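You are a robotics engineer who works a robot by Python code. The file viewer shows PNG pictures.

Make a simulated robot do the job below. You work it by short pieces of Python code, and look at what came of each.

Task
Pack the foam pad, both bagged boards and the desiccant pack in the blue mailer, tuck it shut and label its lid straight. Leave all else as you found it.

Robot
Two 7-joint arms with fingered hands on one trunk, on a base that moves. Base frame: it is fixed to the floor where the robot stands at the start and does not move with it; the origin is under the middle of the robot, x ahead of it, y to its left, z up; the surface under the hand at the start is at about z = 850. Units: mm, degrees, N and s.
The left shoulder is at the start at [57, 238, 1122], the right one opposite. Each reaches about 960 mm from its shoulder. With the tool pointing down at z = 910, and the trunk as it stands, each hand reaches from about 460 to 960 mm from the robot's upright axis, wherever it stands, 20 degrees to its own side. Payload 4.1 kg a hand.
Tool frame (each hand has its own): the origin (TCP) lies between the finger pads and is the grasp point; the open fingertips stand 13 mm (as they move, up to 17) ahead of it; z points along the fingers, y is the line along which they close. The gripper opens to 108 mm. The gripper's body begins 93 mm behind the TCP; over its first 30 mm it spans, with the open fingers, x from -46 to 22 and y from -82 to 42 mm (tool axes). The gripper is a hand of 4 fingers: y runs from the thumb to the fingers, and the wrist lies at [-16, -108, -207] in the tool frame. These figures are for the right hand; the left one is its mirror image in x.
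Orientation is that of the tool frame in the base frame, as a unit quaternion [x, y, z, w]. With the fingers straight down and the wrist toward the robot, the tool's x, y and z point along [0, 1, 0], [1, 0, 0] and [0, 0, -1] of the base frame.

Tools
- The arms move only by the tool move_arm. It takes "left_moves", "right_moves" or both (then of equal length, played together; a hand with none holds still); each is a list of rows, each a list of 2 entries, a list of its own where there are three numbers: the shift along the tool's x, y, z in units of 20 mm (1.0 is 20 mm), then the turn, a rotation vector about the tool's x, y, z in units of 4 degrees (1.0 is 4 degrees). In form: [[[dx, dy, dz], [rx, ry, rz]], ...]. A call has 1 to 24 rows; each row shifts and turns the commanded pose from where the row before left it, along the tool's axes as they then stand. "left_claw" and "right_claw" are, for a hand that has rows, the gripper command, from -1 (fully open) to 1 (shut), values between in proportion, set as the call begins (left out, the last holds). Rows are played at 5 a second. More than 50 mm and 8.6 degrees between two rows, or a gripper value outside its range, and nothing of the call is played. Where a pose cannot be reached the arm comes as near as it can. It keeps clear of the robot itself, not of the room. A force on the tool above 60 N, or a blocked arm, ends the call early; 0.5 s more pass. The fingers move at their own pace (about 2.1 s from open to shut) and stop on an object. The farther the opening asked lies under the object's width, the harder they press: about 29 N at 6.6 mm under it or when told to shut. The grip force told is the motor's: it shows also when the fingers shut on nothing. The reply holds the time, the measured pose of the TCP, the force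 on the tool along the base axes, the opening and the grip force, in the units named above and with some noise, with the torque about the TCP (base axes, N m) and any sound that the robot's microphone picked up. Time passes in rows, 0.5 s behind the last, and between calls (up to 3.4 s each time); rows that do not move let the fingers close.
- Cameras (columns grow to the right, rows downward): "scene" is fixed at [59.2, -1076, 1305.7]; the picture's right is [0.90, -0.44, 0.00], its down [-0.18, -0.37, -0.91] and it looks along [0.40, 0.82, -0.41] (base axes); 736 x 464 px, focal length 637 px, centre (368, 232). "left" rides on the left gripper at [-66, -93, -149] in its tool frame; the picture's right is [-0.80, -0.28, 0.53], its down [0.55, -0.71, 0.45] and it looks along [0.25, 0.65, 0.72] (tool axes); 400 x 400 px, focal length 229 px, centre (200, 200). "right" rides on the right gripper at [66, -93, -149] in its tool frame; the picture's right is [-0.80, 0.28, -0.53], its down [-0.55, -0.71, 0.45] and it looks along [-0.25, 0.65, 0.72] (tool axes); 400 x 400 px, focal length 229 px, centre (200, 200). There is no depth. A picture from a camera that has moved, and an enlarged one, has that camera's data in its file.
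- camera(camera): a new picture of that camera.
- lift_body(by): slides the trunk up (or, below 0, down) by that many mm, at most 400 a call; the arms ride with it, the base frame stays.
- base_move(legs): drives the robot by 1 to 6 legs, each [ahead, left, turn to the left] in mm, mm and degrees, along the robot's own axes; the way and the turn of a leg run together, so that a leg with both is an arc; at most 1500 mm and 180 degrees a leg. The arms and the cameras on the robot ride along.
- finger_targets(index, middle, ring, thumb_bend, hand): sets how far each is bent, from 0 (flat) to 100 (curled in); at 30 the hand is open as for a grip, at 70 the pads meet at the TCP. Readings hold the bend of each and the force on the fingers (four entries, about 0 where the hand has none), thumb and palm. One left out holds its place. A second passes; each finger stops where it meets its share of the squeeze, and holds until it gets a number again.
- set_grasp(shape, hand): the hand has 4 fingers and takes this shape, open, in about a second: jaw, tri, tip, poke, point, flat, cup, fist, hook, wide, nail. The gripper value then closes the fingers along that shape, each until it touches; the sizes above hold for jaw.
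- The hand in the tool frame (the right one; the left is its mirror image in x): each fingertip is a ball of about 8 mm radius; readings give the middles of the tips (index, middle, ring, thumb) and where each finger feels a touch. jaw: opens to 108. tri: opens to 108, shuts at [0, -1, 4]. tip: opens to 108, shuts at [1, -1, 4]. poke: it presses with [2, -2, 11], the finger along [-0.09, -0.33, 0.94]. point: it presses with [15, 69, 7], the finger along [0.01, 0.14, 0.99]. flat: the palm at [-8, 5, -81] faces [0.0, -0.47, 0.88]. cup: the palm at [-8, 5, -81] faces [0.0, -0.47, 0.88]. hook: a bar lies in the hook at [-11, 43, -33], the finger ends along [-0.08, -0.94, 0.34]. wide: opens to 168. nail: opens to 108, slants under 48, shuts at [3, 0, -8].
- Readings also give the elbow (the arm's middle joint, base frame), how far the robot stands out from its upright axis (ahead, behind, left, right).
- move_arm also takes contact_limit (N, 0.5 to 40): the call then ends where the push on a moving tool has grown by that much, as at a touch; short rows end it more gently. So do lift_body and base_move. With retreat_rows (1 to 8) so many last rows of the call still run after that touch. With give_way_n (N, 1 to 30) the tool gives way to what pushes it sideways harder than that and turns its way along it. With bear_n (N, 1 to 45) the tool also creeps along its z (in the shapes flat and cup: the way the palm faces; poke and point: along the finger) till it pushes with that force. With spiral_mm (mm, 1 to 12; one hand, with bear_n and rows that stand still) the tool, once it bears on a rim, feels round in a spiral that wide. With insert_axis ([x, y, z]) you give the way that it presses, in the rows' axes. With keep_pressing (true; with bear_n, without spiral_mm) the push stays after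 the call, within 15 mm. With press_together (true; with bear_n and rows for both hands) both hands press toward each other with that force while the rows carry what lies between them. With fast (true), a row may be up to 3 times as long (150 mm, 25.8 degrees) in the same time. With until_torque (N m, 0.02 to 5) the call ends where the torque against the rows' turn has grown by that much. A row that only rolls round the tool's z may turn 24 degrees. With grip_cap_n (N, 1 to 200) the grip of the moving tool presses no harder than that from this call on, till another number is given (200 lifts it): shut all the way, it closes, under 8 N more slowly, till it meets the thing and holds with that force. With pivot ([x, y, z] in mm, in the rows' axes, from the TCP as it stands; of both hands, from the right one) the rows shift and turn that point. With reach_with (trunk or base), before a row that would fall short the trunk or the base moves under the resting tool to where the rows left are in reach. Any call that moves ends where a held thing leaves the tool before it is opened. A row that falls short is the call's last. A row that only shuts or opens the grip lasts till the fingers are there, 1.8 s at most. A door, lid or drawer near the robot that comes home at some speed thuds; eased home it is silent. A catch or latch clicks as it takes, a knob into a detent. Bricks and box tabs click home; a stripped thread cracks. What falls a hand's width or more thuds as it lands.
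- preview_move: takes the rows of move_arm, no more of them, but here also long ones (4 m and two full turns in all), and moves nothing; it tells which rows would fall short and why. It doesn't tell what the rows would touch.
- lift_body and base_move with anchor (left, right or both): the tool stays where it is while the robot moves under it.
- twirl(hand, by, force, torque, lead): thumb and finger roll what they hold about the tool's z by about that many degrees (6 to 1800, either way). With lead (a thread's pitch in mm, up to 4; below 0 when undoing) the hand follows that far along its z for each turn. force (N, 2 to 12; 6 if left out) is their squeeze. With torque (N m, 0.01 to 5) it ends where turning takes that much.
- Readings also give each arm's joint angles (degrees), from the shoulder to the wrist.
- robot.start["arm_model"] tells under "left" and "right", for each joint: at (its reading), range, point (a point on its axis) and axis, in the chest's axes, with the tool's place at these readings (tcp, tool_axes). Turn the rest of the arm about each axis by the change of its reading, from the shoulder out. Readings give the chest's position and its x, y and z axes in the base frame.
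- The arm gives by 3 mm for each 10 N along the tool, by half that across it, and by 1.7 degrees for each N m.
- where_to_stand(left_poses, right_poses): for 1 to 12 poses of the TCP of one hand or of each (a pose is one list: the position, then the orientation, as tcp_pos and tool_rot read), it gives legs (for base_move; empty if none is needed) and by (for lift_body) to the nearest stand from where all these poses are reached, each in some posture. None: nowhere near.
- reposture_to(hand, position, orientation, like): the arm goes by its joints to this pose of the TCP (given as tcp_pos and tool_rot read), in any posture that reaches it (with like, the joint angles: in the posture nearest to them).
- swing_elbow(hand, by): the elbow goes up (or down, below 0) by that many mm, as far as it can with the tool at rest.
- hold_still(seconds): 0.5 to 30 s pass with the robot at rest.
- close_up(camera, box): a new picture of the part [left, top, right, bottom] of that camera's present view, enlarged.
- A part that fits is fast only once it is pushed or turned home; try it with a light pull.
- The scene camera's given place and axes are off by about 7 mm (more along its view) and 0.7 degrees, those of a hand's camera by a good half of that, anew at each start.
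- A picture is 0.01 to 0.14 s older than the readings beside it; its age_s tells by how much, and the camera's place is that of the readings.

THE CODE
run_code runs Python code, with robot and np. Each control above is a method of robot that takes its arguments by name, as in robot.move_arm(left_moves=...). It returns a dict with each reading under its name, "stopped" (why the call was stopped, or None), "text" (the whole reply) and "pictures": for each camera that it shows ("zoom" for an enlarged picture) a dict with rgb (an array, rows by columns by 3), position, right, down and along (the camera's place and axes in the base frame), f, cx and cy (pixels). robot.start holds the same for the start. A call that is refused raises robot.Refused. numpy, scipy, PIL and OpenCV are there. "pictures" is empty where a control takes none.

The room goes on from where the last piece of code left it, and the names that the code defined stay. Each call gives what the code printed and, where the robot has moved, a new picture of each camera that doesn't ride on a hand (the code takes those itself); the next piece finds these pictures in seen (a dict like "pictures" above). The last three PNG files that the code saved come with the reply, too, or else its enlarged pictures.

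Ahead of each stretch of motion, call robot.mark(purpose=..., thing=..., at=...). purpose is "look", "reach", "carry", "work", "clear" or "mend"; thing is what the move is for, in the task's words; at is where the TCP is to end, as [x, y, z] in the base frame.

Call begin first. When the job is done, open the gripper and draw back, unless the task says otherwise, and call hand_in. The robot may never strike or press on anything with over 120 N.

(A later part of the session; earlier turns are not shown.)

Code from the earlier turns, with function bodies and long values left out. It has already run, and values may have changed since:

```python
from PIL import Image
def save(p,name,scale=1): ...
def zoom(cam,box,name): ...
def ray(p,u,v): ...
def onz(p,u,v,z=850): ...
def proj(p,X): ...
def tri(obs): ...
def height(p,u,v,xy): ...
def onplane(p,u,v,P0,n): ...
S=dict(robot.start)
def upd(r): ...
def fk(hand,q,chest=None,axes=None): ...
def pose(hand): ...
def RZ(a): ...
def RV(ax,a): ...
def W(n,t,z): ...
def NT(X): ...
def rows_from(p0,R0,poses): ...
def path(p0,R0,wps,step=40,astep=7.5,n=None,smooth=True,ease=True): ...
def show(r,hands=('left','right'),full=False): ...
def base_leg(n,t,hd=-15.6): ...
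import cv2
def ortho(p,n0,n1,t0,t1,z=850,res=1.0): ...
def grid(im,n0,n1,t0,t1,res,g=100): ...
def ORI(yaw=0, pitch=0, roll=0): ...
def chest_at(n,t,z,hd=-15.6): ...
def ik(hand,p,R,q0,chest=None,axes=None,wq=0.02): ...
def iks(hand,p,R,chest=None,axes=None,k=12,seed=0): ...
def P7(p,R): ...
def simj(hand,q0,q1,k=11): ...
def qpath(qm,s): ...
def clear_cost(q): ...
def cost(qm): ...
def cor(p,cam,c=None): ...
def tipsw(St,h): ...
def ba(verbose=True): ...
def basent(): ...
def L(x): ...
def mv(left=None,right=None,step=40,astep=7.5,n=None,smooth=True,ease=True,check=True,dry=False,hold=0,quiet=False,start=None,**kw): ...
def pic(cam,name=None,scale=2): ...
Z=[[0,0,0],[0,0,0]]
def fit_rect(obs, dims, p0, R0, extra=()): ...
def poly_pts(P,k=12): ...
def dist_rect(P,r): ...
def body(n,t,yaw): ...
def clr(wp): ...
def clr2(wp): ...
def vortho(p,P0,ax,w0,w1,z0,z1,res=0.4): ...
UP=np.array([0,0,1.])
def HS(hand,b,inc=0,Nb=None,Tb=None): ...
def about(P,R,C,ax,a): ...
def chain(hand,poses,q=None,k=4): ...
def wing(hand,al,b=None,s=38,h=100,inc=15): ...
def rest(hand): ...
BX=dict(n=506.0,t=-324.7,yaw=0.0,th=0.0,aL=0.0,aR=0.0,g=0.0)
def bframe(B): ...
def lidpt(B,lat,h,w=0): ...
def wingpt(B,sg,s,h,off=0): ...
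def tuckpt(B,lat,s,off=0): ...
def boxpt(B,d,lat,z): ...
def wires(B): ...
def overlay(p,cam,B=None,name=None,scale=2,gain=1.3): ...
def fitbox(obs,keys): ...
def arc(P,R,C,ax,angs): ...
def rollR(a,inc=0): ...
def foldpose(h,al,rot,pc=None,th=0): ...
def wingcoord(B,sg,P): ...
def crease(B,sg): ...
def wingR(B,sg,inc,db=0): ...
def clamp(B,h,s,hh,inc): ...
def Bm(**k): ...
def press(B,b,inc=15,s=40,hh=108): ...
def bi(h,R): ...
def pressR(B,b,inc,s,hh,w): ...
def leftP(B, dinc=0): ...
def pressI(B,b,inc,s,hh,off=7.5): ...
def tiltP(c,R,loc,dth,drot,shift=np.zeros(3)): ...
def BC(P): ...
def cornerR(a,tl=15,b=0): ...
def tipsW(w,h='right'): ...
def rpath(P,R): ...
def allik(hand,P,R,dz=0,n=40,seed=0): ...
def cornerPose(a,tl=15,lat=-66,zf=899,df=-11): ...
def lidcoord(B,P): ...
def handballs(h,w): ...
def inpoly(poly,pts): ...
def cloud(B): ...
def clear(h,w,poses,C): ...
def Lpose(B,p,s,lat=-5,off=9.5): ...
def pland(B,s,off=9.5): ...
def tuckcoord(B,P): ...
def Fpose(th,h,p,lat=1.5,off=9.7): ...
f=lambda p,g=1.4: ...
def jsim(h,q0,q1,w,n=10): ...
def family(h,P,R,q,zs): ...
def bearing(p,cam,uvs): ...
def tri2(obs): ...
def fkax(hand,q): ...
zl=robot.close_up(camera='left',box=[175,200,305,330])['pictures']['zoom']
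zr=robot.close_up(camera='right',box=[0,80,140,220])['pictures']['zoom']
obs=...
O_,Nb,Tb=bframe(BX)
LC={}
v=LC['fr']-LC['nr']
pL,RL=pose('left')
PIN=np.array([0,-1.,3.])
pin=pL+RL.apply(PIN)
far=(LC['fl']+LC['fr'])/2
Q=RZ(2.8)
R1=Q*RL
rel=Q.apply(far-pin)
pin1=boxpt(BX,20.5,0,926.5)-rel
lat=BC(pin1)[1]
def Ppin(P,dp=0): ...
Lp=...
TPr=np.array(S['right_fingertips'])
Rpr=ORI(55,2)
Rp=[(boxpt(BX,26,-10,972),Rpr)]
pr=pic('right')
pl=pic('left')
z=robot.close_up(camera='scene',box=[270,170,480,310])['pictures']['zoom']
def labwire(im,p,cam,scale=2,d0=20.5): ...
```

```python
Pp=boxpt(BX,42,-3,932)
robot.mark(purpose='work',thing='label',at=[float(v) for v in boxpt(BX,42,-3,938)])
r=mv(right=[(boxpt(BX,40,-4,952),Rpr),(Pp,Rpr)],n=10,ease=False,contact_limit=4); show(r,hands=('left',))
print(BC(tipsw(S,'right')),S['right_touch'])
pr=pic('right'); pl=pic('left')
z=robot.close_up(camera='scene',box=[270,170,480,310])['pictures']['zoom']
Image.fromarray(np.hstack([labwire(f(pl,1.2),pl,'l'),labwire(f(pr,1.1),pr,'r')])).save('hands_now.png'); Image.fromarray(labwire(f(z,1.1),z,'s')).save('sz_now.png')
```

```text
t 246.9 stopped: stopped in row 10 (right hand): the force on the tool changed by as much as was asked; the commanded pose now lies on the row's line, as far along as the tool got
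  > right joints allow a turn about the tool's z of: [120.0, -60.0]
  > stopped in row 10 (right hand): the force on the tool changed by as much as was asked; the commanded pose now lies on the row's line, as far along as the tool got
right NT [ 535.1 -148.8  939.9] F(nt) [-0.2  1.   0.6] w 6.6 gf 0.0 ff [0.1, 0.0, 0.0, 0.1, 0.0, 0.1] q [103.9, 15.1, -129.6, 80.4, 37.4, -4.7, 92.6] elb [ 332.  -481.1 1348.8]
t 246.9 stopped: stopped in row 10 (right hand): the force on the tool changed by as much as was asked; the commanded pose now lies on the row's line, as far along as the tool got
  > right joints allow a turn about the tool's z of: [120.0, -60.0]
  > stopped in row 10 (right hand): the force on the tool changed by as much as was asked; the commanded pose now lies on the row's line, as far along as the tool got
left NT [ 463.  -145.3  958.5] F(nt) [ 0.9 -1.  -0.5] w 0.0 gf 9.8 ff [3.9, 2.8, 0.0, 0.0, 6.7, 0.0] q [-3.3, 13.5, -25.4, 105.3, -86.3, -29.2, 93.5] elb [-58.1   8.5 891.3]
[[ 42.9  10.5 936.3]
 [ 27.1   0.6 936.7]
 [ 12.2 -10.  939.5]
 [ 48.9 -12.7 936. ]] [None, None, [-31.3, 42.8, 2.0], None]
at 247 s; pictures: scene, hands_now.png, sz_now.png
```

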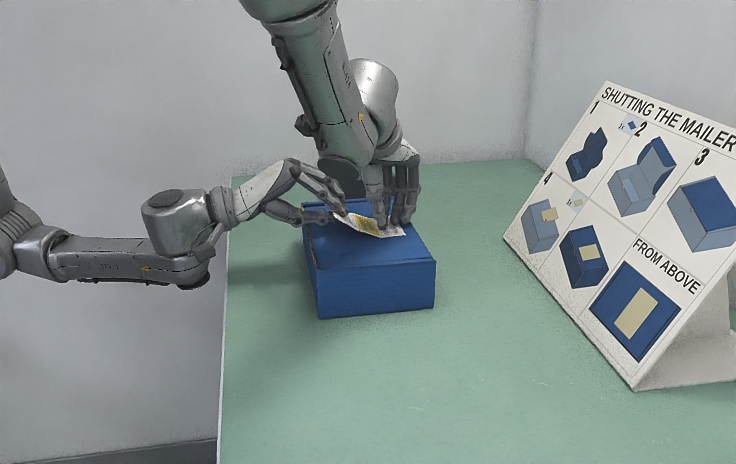

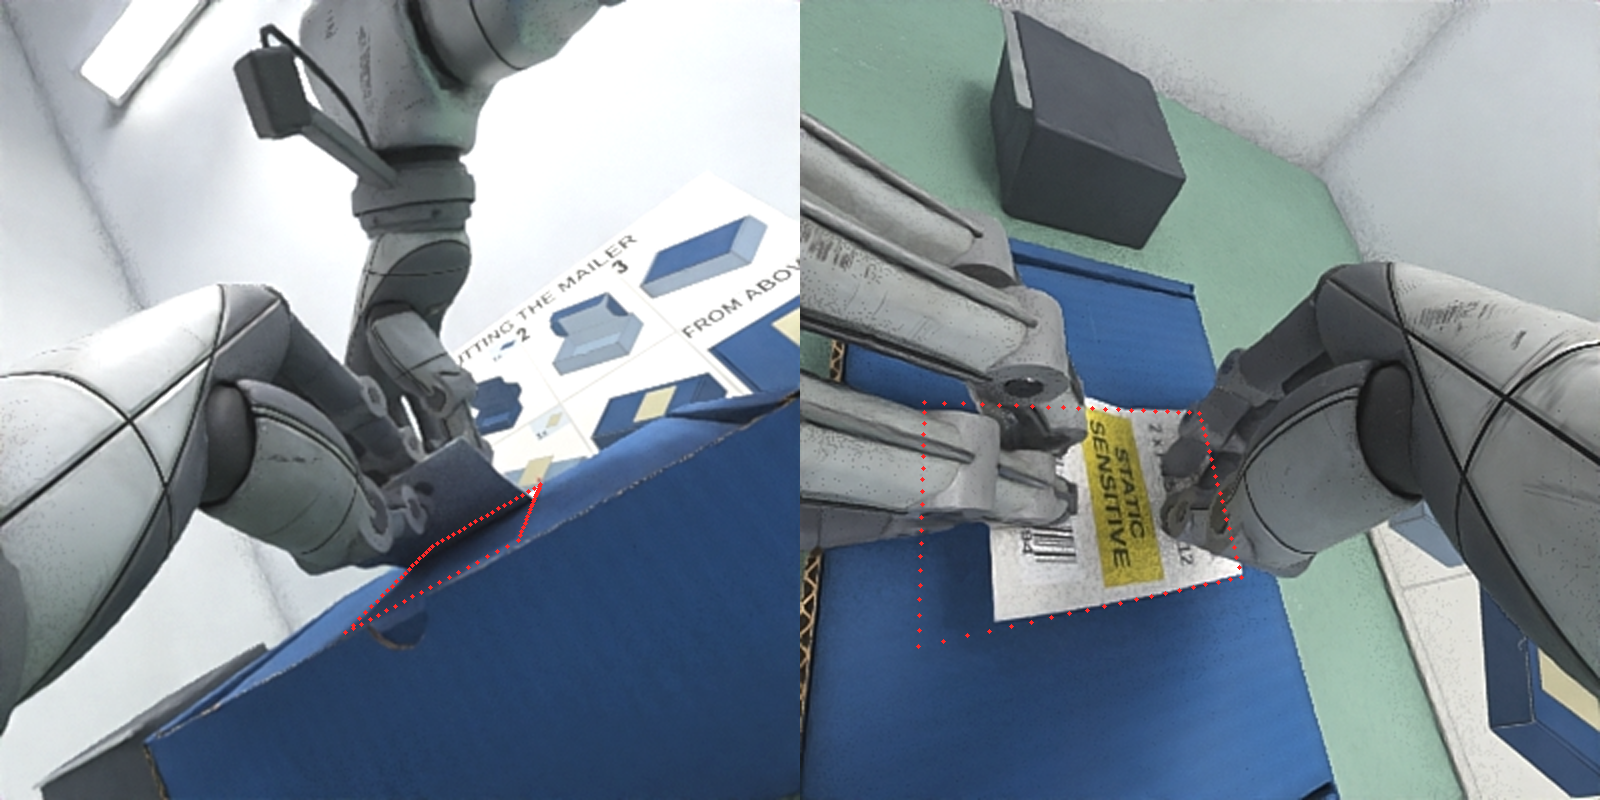

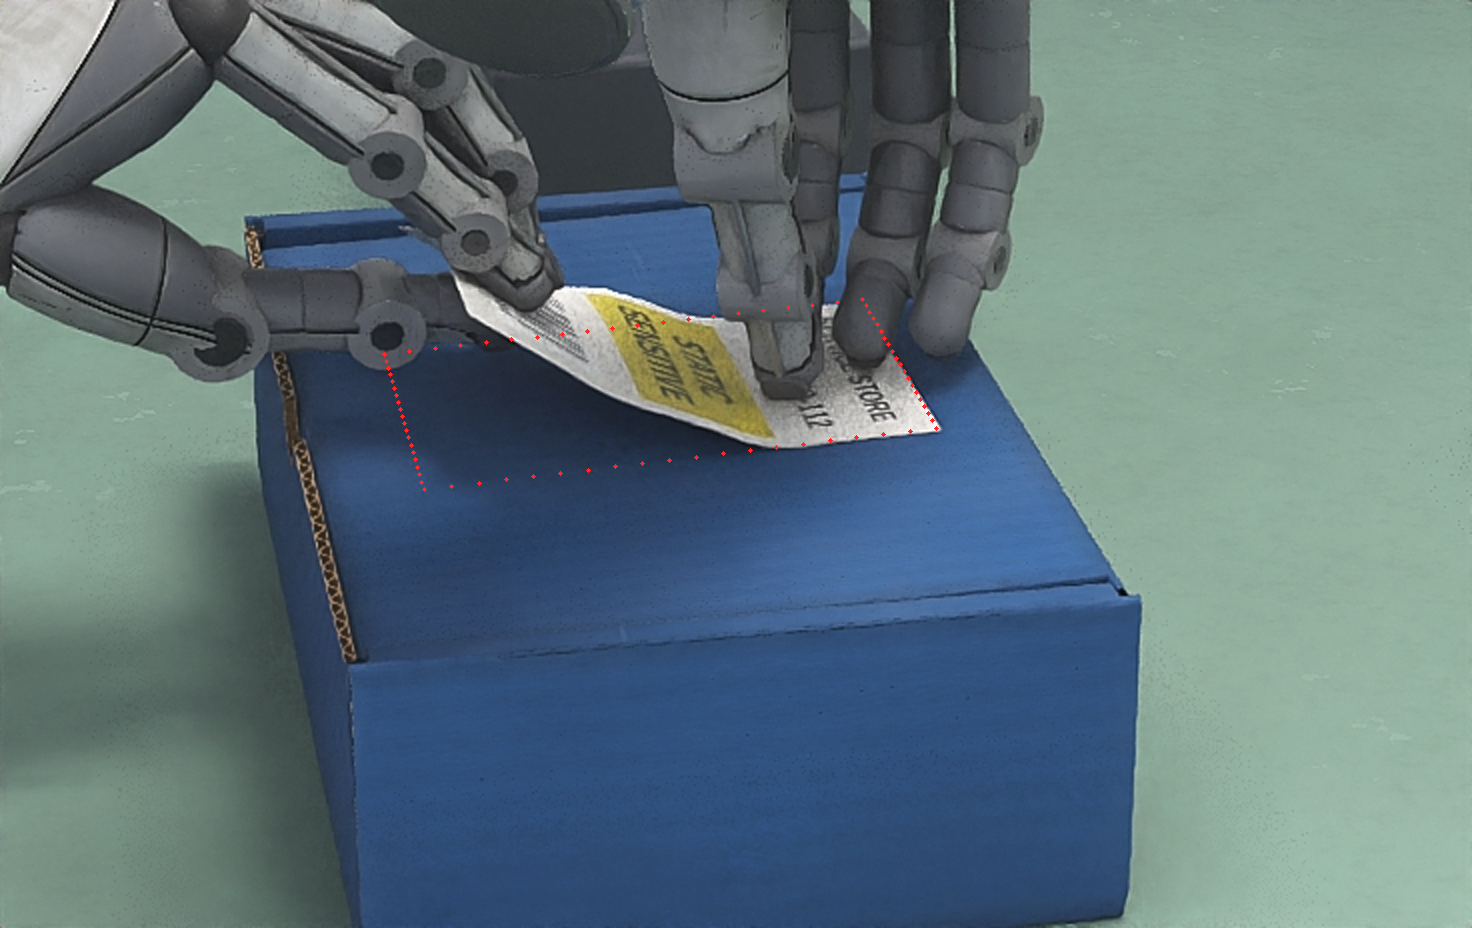

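```python
pL,RL=pose('left'); pR,RR=pose('right')
lp=[(pL,RL),(pL,RL),(pL+UP*1-Nb*2,RL),(pL+UP*2-Nb*10,RL),(pL+UP*3-Nb*22,RL),(pL+UP*5-Nb*40,RL),(pL+UP*9-Nb*62,RL),(pL+UP*14-Nb*80+Tb*6,RL)]
rp=[(pR-UP*min(1.2*(i+1),2.6),RR) for i in range(len(lp))]
robot.mark(purpose='clear',thing='label',at=[float(v) for v in lp[-1][0]])
r=upd(robot.move_arm(left_moves=rows_from(pL,RL,lp),right_moves=rows_from(pR,RR,rp),left_claw=0.72)); show(r)
print(BC(tipsw(S,'right')),S['right_touch'])
pr=pic('right'); pl=pic('left')
z=robot.close_up(camera='scene',box=[270,170,480,310])['pictures']['zoom']
Image.fromarray(np.hstack([labwire(f(pl,1.2),pl,'l'),labwire(f(pr,1.1),pr,'r')])).save('hands_now.png'); Image.fromarray(labwire(f(z,1.1),z,'s')).save('sz_now.png')
```

```text
t 249.3 stopped: None
  > left joints allow a turn about the tool's z of: [290.0, -50.0]
  > right joints allow a turn about the tool's z of: [120.0, -60.0]
left NT [ 382.9 -139.9  971.3] F(nt) [0.4 0.1 0.6] w 17.6 gf 0.1 ff [0.0, 0.0, 0.0, 0.0, 0.8, 0.0] q [-14.0, 15.5, -27.8, 116.6, -88.2, -29.9, 91.8] elb [-137.7   18.9  898.6]
right NT [ 535.5 -148.5  939.7] F(nt) [-1.8  0.   4.2] w 4.5 gf 0.2 ff [0.0, 0.0, 0.0, 0.0, 4.7, 0.1] q [103.9, 14.8, -129.9, 79.9, 37.7, -4.3, 92.5] elb [ 327.2 -478.3 1349.6]
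[[ 42.6  10.8 936.1]
 [ 27.4  -0.4 936.9]
 [ 11.9  -9.7 939.3]
 [ 48.1 -12.2 935.1]] [None, None, None, [4.0, -14.8, 12.7]]
at 249 s; pictures: scene, hands_now.png, sz_now.png
```

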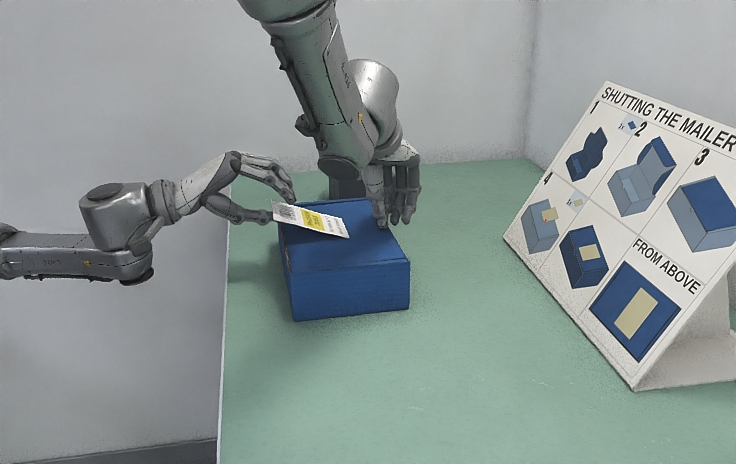

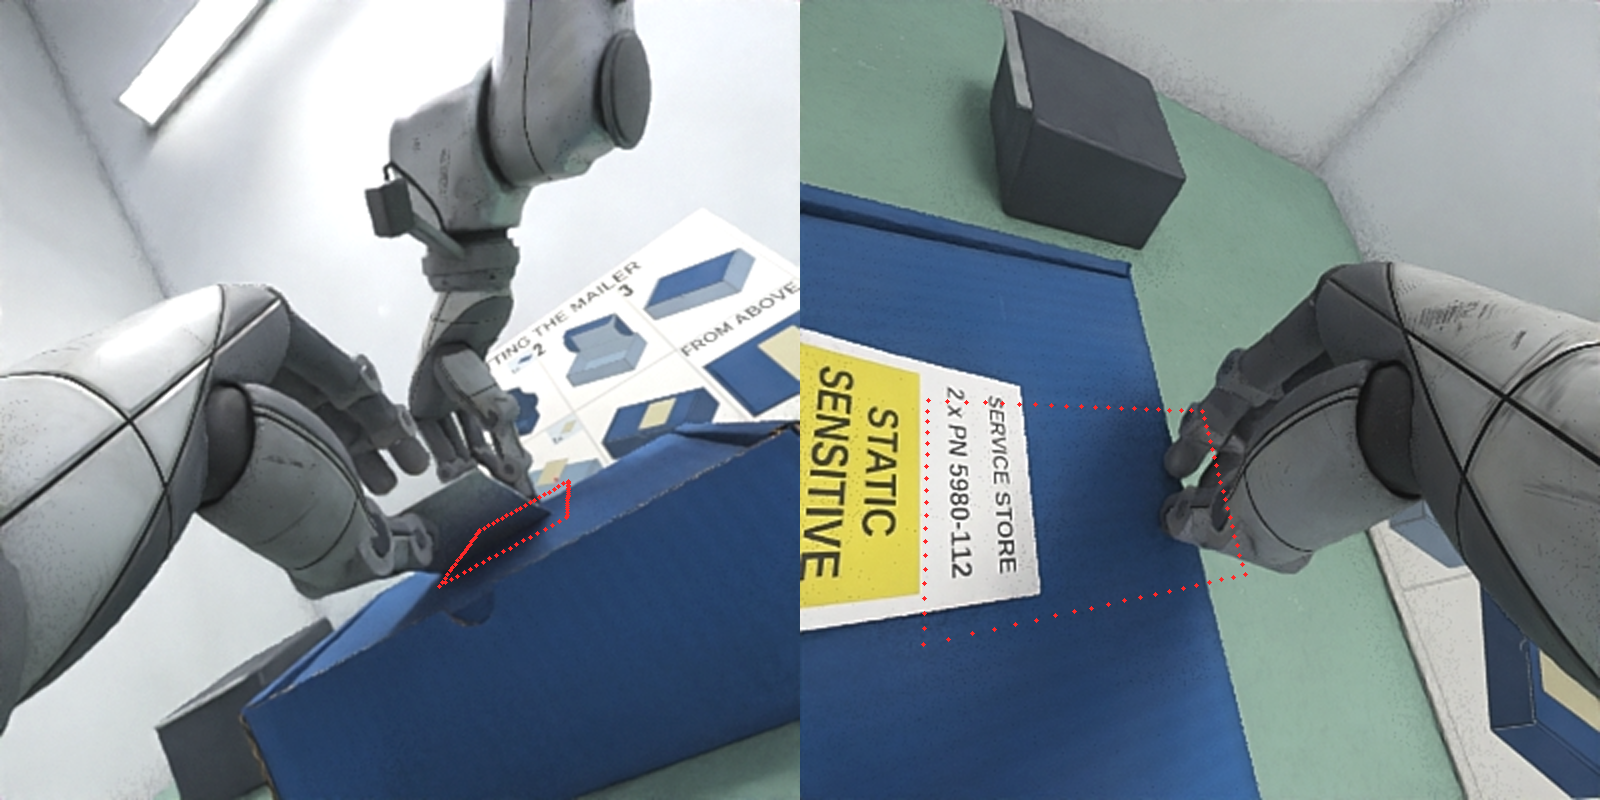

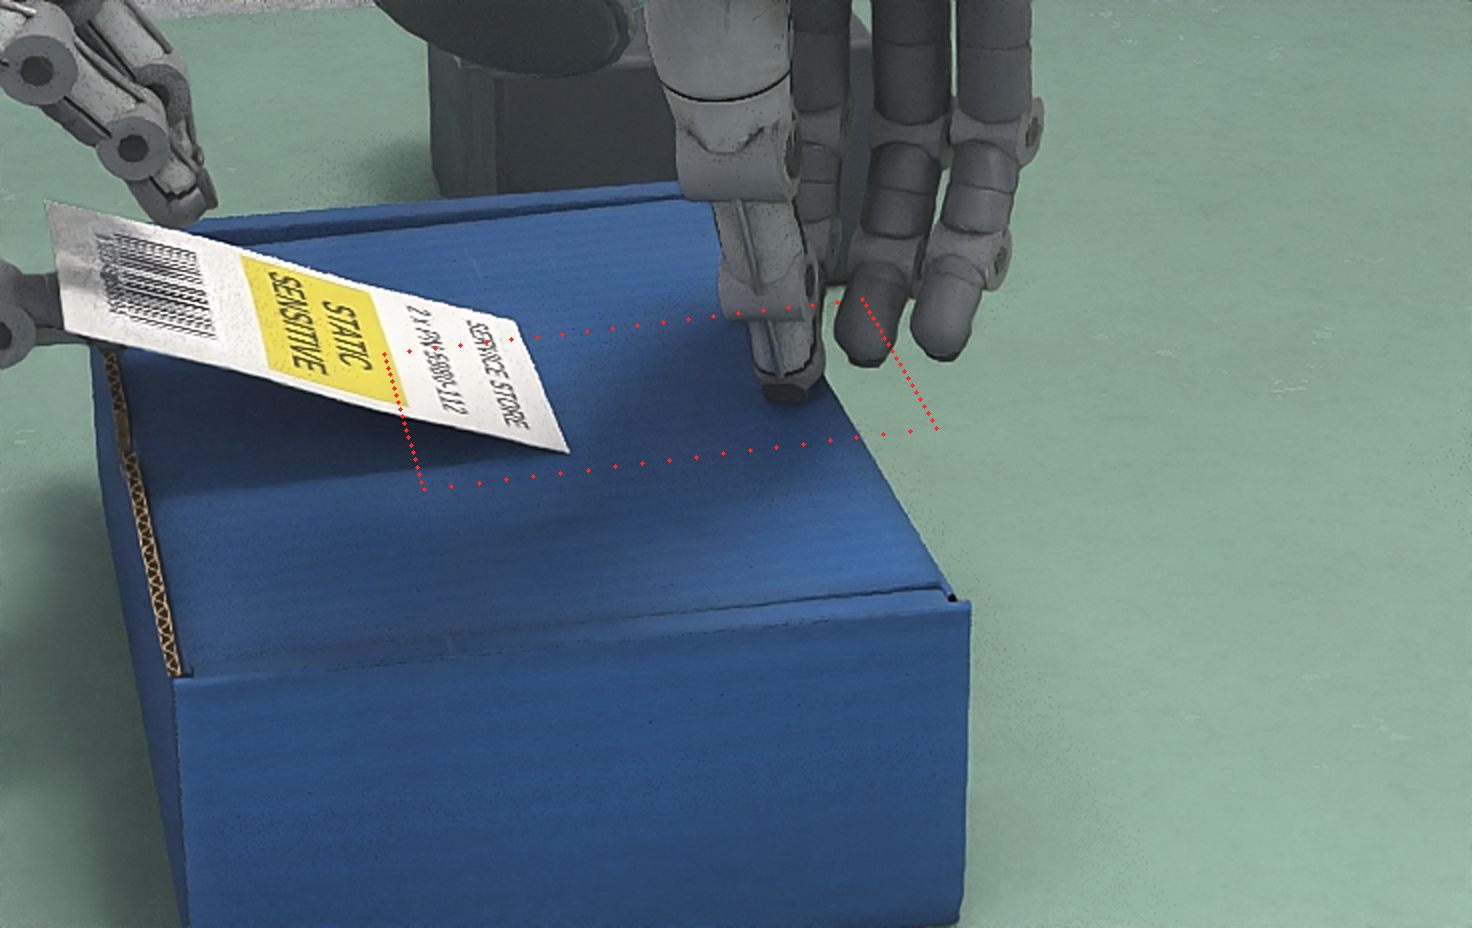

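```python
print(S['left_touch'],S['left_fingertips'],S['left_bend'],S['left_finger forces'])
zl=robot.close_up(camera='left',box=[175,205,285,315])['pictures']['zoom']
z2=robot.close_up(camera='scene',box=[235,175,345,245])['pictures']['zoom']
Image.fromarray(f(zl,2.2)).save('hands_now.png'); Image.fromarray(f(z2,1.3)).save('sz_now.png')
```

```text
[None, None, None, [-0.2, -11.5, 2.3]] [[-8.7, 14.7, 4.5], [9.8, 14.9, 4.4], [28.2, 15.4, -0.1], [1.1, -19.0, 3.0]] [64.0, 64.0, 65.0, 62.0] [0.0, 0.0, 0.0, 0.0, 0.8, 0.0]
at 249 s; pictures: hands_now.png, sz_now.png
```

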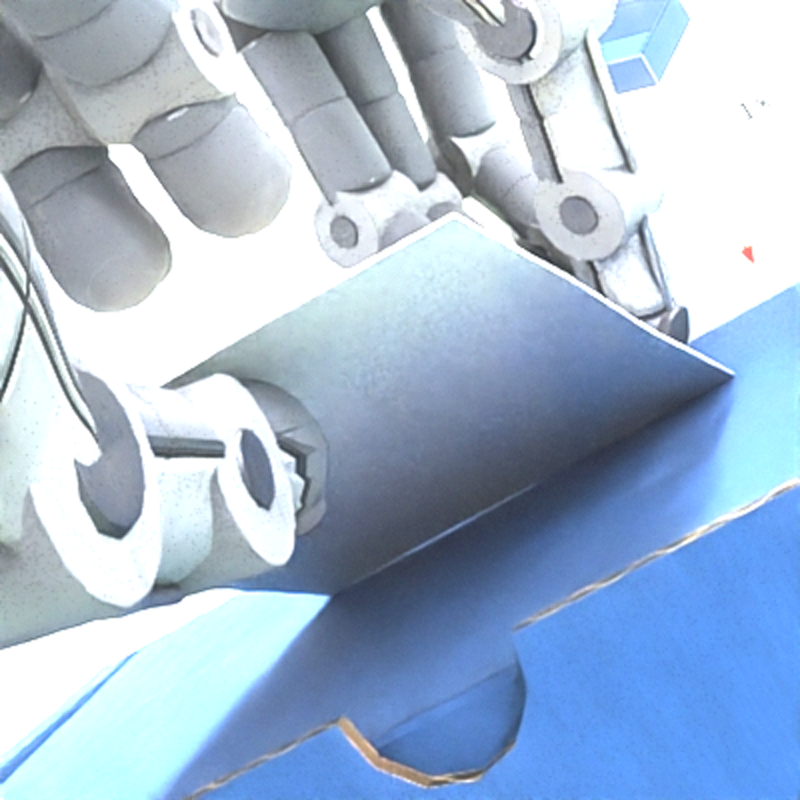

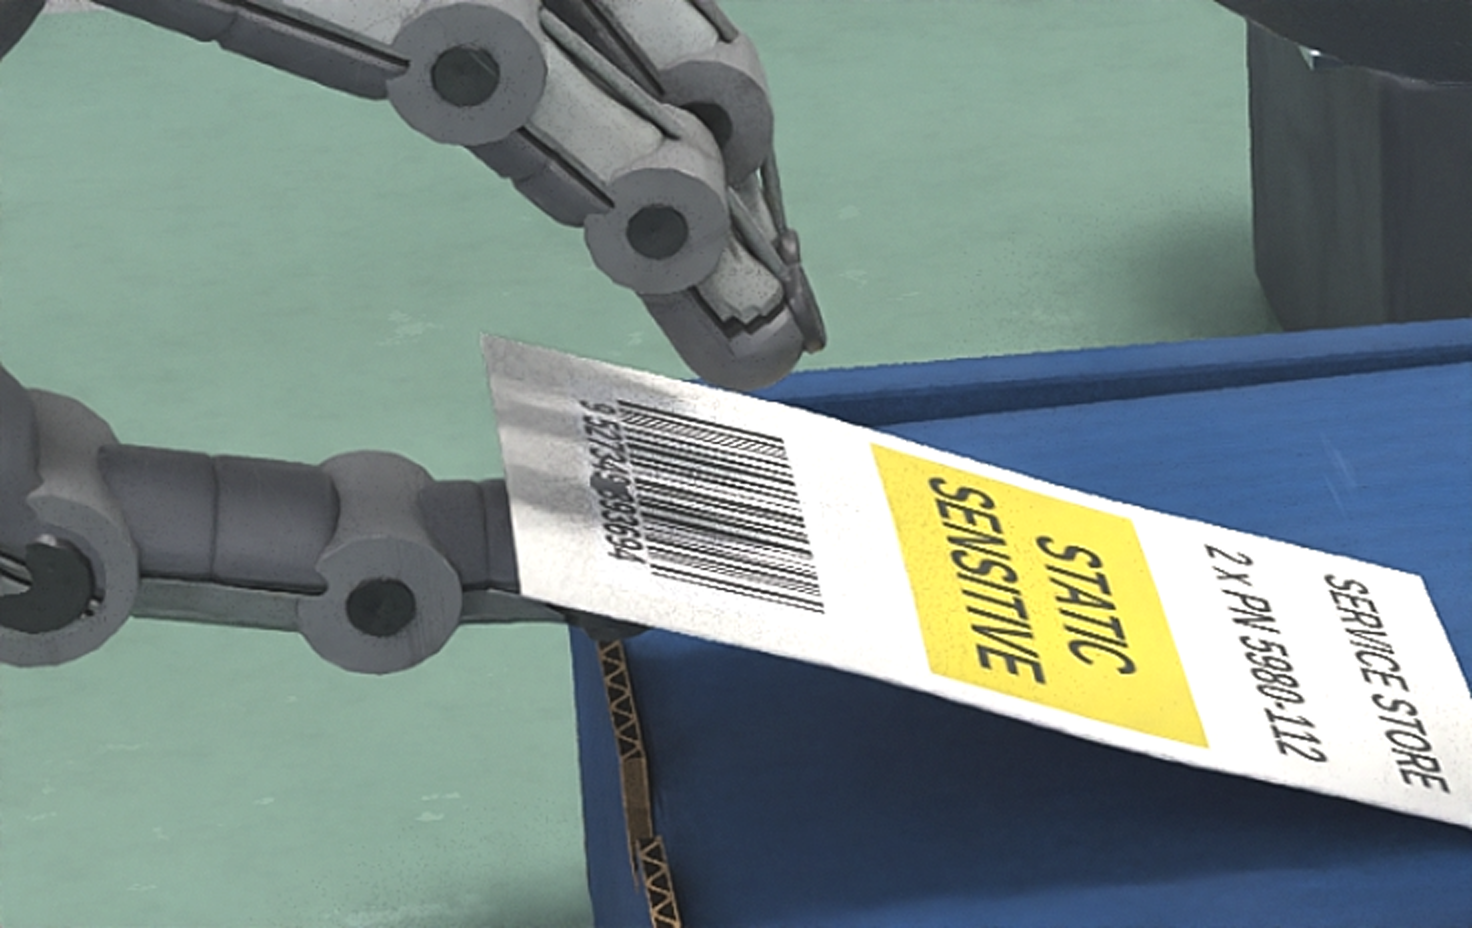

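```python
zs=robot.close_up(camera='scene',box=[250,180,450,335])['pictures']['zoom']; save(zs,'sz2.png',2)
obs=[(z,'s',174/2,679/2,lambda B:boxpt(B,159.5,-124,925)),(z,'s',970/2,602/2,lambda B:boxpt(B,-1.5,-124,925)),(z,'s',959/2,921/2,lambda B:boxpt(B,-1.5,-124,851)),
     (pr,'r',330/2,263/2,lambda B:boxpt(B,-1.5,124,925)),(pl,'l',240/2,710/2,lambda B:boxpt(B,159.5,124,925))]
fitbox(obs,['n','t','yaw']); O_,Nb,Tb=bframe(BX)
for nm,o in {'fr':[(pr,'r',241/2,593/2),(z,'s',570/2,454/2)],'fl':[(pr,'r',221/2,386/2),(z,'s',517/2,321/2)]}.items():
    X,e=tri2(o); print(nm,BC(X),round(e,1))
pL,RL=pose('left'); pR,RR=pose('right'); print(BC(pL),BC(pR))
Rq=ORI(80,20)
Rpl=RV(Tb,-3)*RL
Lp=[(pL+UP*20+Nb*10,RL),(pL+UP*38+Nb*26,Rpl),(boxpt(BX,100,-2.5,1014),Rpl)]
Rp=[(pR+UP*25,RR),(boxpt(BX,15,-40,985),Rq)]
mv(left=Lp,right=Rp,step=12,astep=5,dry=True)
```

```text
{'n': 538.0, 't': -142.2, 'yaw': 1.4, 'th': 92.5, 'aL': 89.0, 'aR': 89.0, 'g': 88.0} [ 0.   1.2 -0.2  0.4  0.5 -0.2  0.5  0.2 -1.1  0.1]
fr [ 64.1 -31.6 923.7] 0.6
fl [ 62.7  44.3 924.2] 0.7
[155.    6.2 971.3] [  2.7  -6.2 939.7]
10 rows every row is in reach
left fingertips at the last pose, as now bent (base frame): [[391.0, -271.0, 1025.0], [395.0, -253.0, 1025.0], [395.0, -234.0, 1027.0], [378.0, -258.0, 995.0]]
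right fingertips at the last pose, as now bent (base frame): [[452.0, -304.0, 982.0], [469.0, -312.0, 982.0], [485.0, -320.0, 986.0], [451.0, -325.0, 975.0]]
at 249 s; pictures: scene, sz2.png
```

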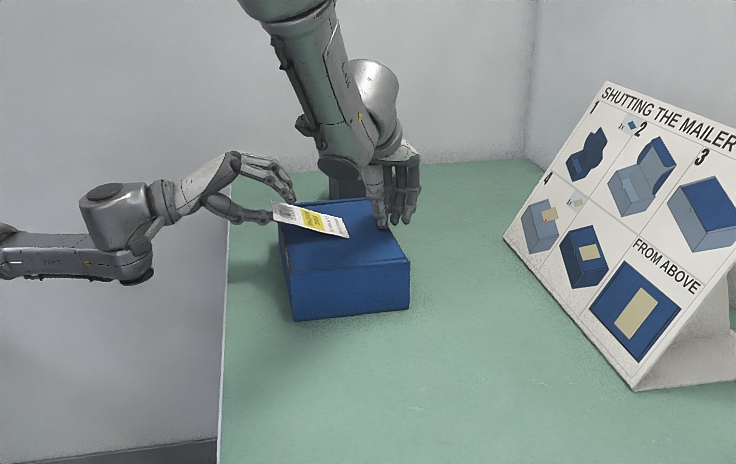

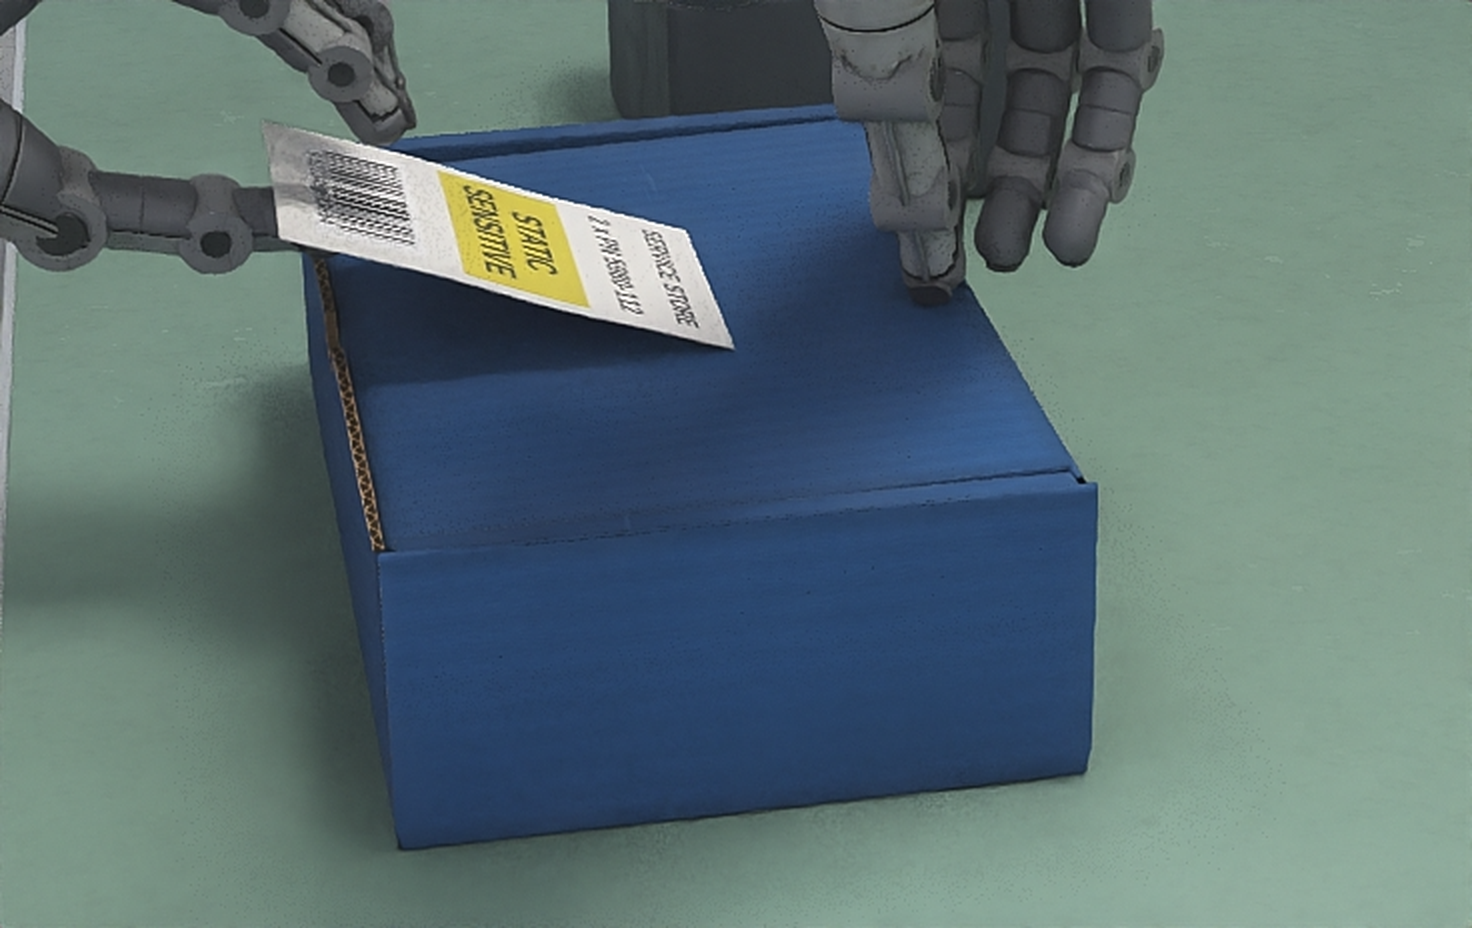

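```python
r=upd(robot.hold_still(seconds=1.5)); show(r); print([l for l in r['text'].split('\n') if 'mean' in l], S['left_touch'])
```

```text
t 250.8 stopped: None
left NT [ 383.  -139.9  971.2] F(nt) [-0.1 -0.   0.3] w 17.6 gf 0.1 ff [0.0, 0.1, 0.1, 0.1, 0.8, 0.0] q [-14.0, 15.5, -27.8, 116.6, -88.2, -29.9, 91.8] elb [-136.8   18.8  896.9]
right NT [ 534.4 -147.4  939.8] F(nt) [-1.   0.3  3.3] w 7.2 gf 0.1 ff [0.1, 0.0, 0.0, 0.0, 3.4, 0.0] q [103.8, 14.8, -129.9, 79.9, 37.6, -4.4, 92.5] elb [ 327.2 -478.3 1349.6]
['left_mean force: [-0.11, -0.25, -0.06]', 'right_mean force: [-0.64, 0.43, 3.72]'] [None, None, None, [0.1, -11.1, 1.7]]
at 251 s; pictures: scene
```

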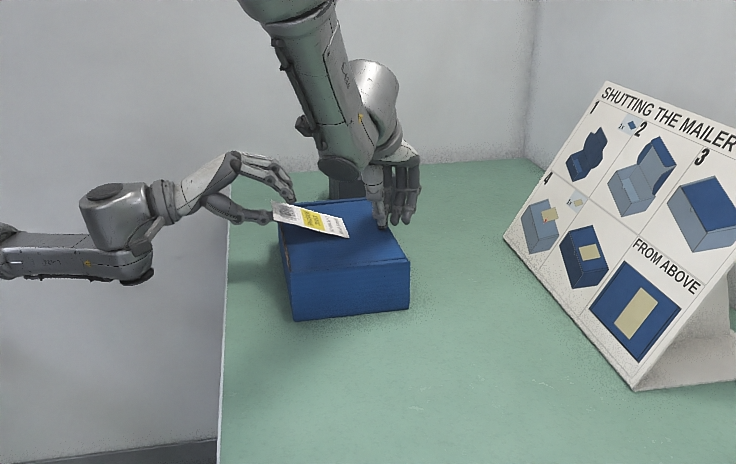

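```python
robot.mark(purpose='mend',thing='label',at=[float(v) for v in Lp[-1][0]])
r=upd(robot.move_arm(left_moves=[Z],left_claw=1,grip_cap_n=8)); show(r,hands=('left',))
pL,RL=pose('left')
Rpl=RZ(1.0)*RV(Tb,-3)*RL
Lp=[(pL+UP*20+Nb*10,RL),(pL+UP*38+Nb*26,Rpl),(boxpt(BX,100,-2.5,1014),Rpl)]
r=mv(left=Lp,right=Rp,step=12,astep=5)
pr=pic('right'); pl=pic('left')
zl=robot.close_up(camera='left',box=[175,200,305,330])['pictures']['zoom']
z=robot.close_up(camera='scene',box=[250,160,480,330])['pictures']['zoom']
Image.fromarray(np.hstack([f(zl,1.2),labwire(f(pr,1.0),pr,'r')])).save('hands_now.png'); overlay(z,'s',name='sz_now.png',gain=1.1);
```

```text
t 252.5 stopped: None
  > left joints allow a turn about the tool's z of: [290.0, -50.0]
left NT [ 383.  -139.8  971.3] F(nt) [ 0.3 -0.3  0.2] w 2.4 gf 7.6 ff [3.3, 1.6, 0.0, 0.1, 3.2, 0.0] q [-14.0, 15.5, -27.8, 116.6, -88.2, -29.9, 91.8] elb [-137.6   22.8  896.5]
t 255.0 stopped: None
  > left joints allow a turn about the tool's z of: [300.0, -40.0]
  > right joints allow a turn about the tool's z of: [190.0, -70.0]
left NT [ 437.5 -148.4 1013.6] F(nt) [ 0.6 -0.2 -0.1] w 0.0 gf 7.7 ff [3.9, 2.0, 0.1, 0.0, 5.4, 0.1] q [-4.6, 12.9, -27.5, 114.8, -79.6, -32.6, 81.8] elb [-75.8   3.5 889.9]
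right NT [ 524.4 -185.5  981.1] F(nt) [-0.4  0.3  0.1] w 5.6 gf 0.0 ff [0.0, 0.0, 0.0, 0.0, 0.0, 0.0] q [87.8, 31.7, -110.3, 81.5, 19.3, 14.3, 70.0] elb [ 329.9 -613.7 1280.1]
at 255 s; pictures: scene, hands_now.png, sz_now.png
```

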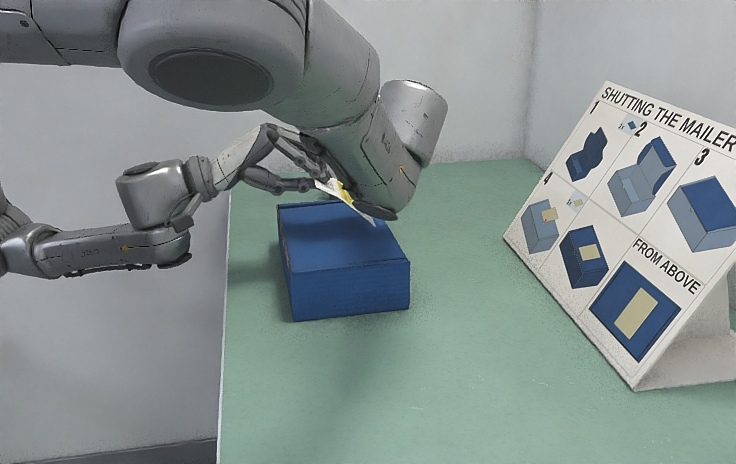

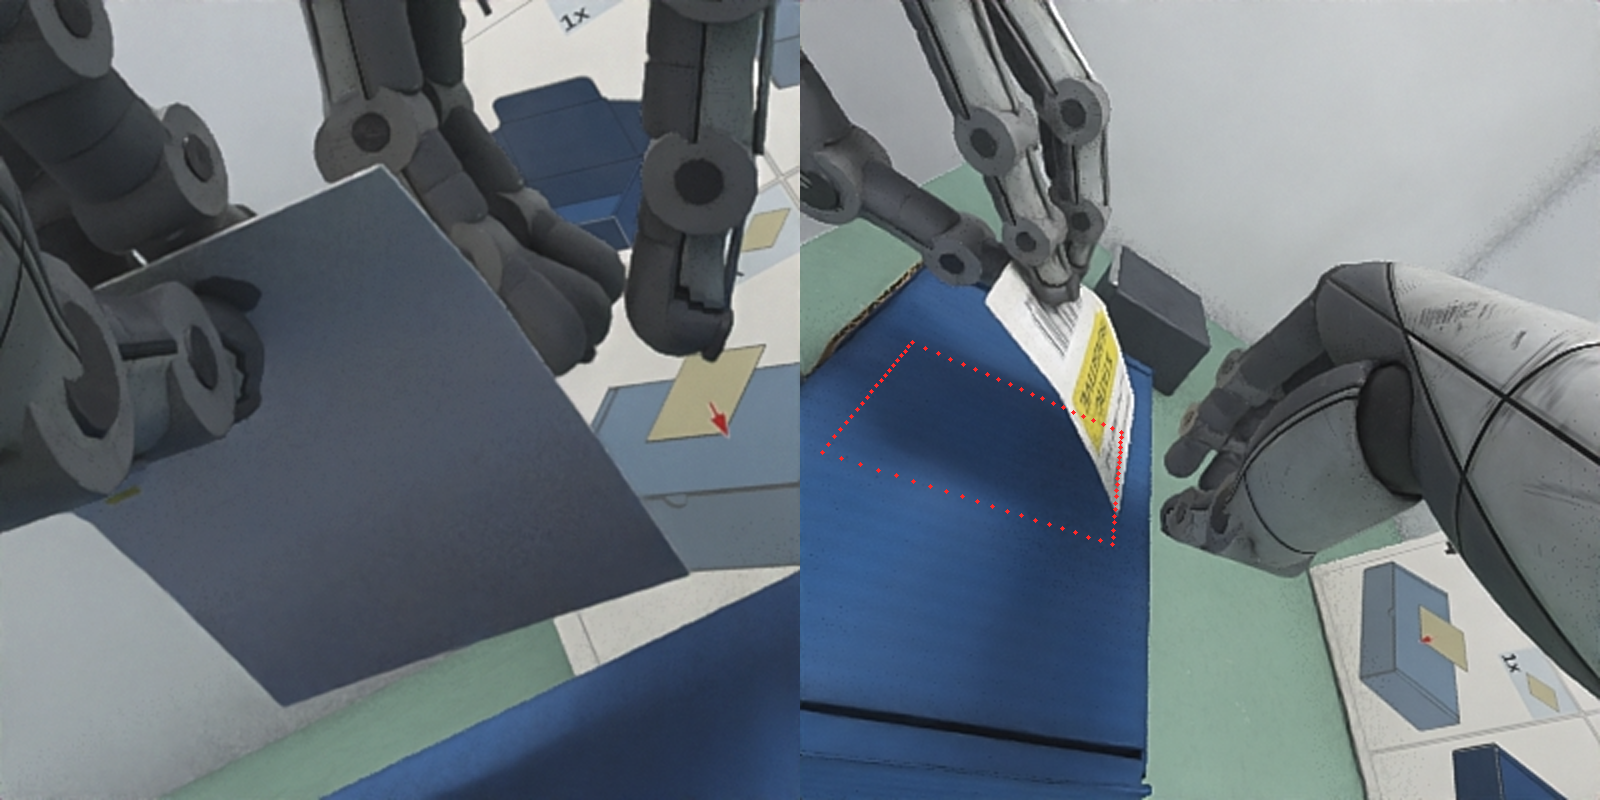

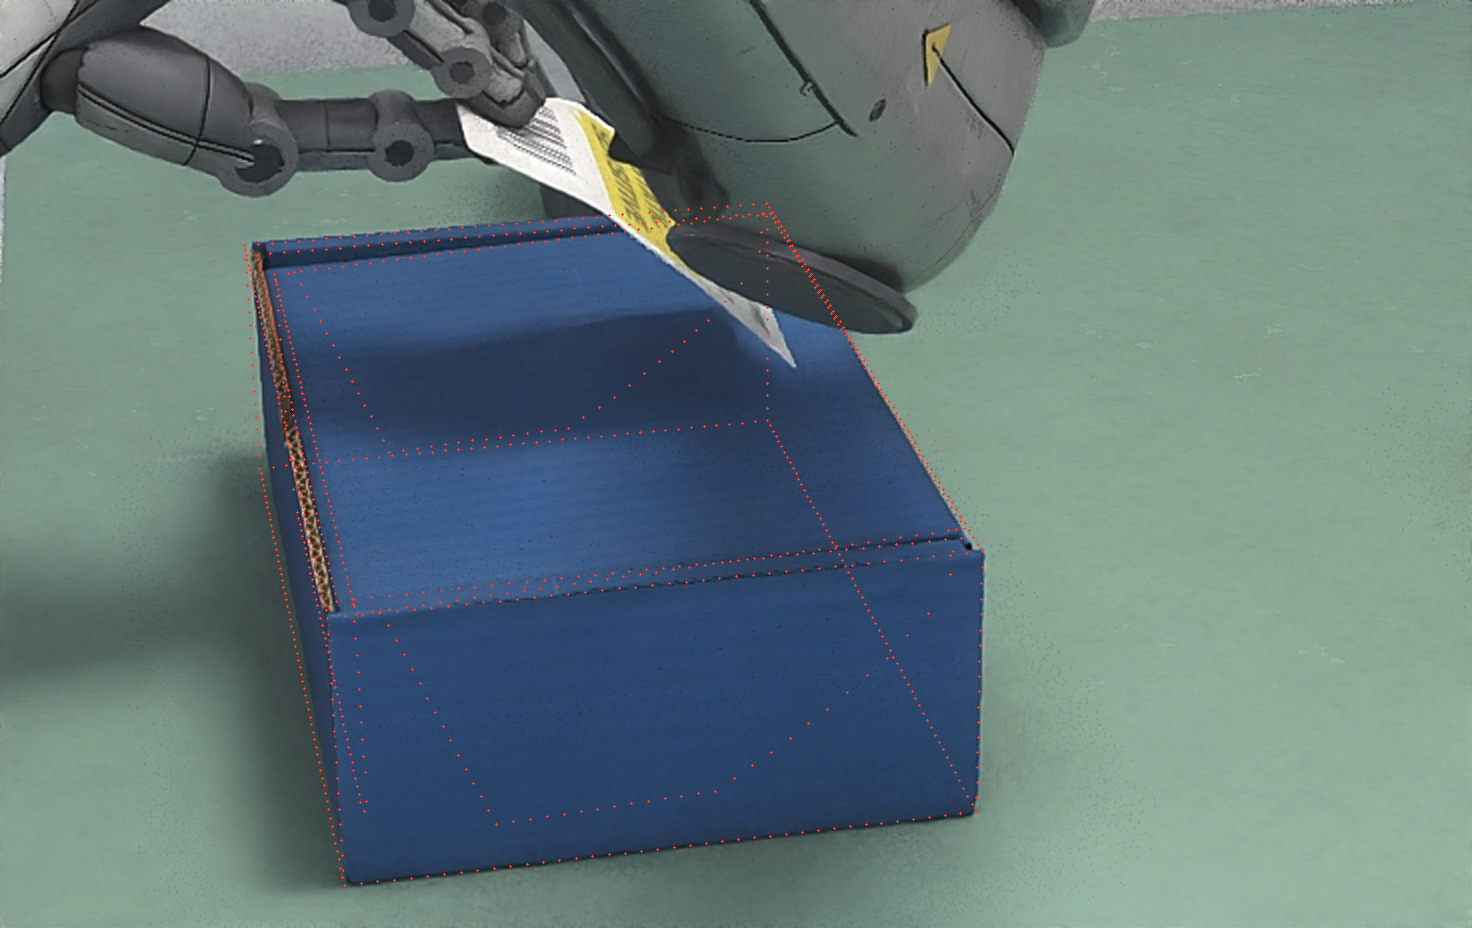

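```python
obs=[(z,'s',347/2,884/2,lambda B:boxpt(B,159.5,-124,851)),(z,'s',974/2,814/2,lambda B:boxpt(B,-1.5,-124,851)),
     (z,'s',984/2,551/2,lambda B:boxpt(B,-1.5,-124,925)),(z,'s',329/2,617/2,lambda B:boxpt(B,159.5,-124,925)),
     (z,'s',251/2,242/2,lambda B:boxpt(B,159.5,124,925)),(pr,'r',354/2,363/2,lambda B:boxpt(B,-1.5,124,925))]
fitbox(obs,['n','t','yaw']); O_,Nb,Tb=bframe(BX)
zr=robot.close_up(camera='right',box=[70,120,215,265])['pictures']['zoom']; Image.fromarray(f(zr,1.0)).save('hands_now.png')
LC={}
for nm,o in {'nr':[(zl,'l',381/2,165/2),(pr,'r',185/2,302/2),(z,'s',468/2,147/2)],
             'fr':[(zl,'l',689/2,572/2),(pr,'r',319/2,513/2),(z,'s',796/2,368/2)],
             'fl':[(zl,'l',283/2,707/2),(pr,'r',335/2,405/2)]}.items():
    X,e=tri2(o); LC[nm]=X; print(nm,BC(X),round(e,1))
v=LC['fl']-LC['fr']; print('far edge len',np.linalg.norm(v),'yaw',np.degrees(np.arctan2(-v@Nb,v@Tb)),'roll',np.degrees(np.arcsin(v[2]/np.linalg.norm(v))))
v=LC['fr']-LC['nr']; print('side len',np.linalg.norm(v),'yaw',np.degrees(np.arctan2(v@Tb,v@Nb)),'pitch',np.degrees(np.arcsin(v[2]/np.linalg.norm(v))))
print(BC(pose('left')[0]),BC(tipsw(S,'left')),S['left_touch'])
```

```text
{'n': 538.9, 't': -141.4, 'yaw': 1.2, 'th': 92.5, 'aL': 89.0, 'aR': 89.0, 'g': 88.0} [-0.4 -0.3  0.8 -0.9 -0.2 -0.2 -0.  -0.3 -0.6  0.5 -0.1  6. ]
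nr [ 111.7  -41.  1009.3] 0.7
fr [ 24.9 -30.1 936.5] 0.5
fl [ 23.5  45.6 944.1] 1.0
far edge len 76.09571326681207 yaw -1.0450658056793145 roll 5.710519949020512
side len 113.77719833487494 yaw 7.171774470807307 pitch -39.74697765650778
[ 101.5   -4.9 1013.6] [[  96.6  -13.  1012.8]
 [  96.9    4.2 1015.3]
 [ 101.9   23.1 1012.7]
 [ 103.9   -5.7 1002.1]] [[-8.1, -4.9, 2.6], [10.1, -2.1, 3.5], None, [-2.1, -4.6, 2.3]]
at 255 s; pictures: hands_now.png
```

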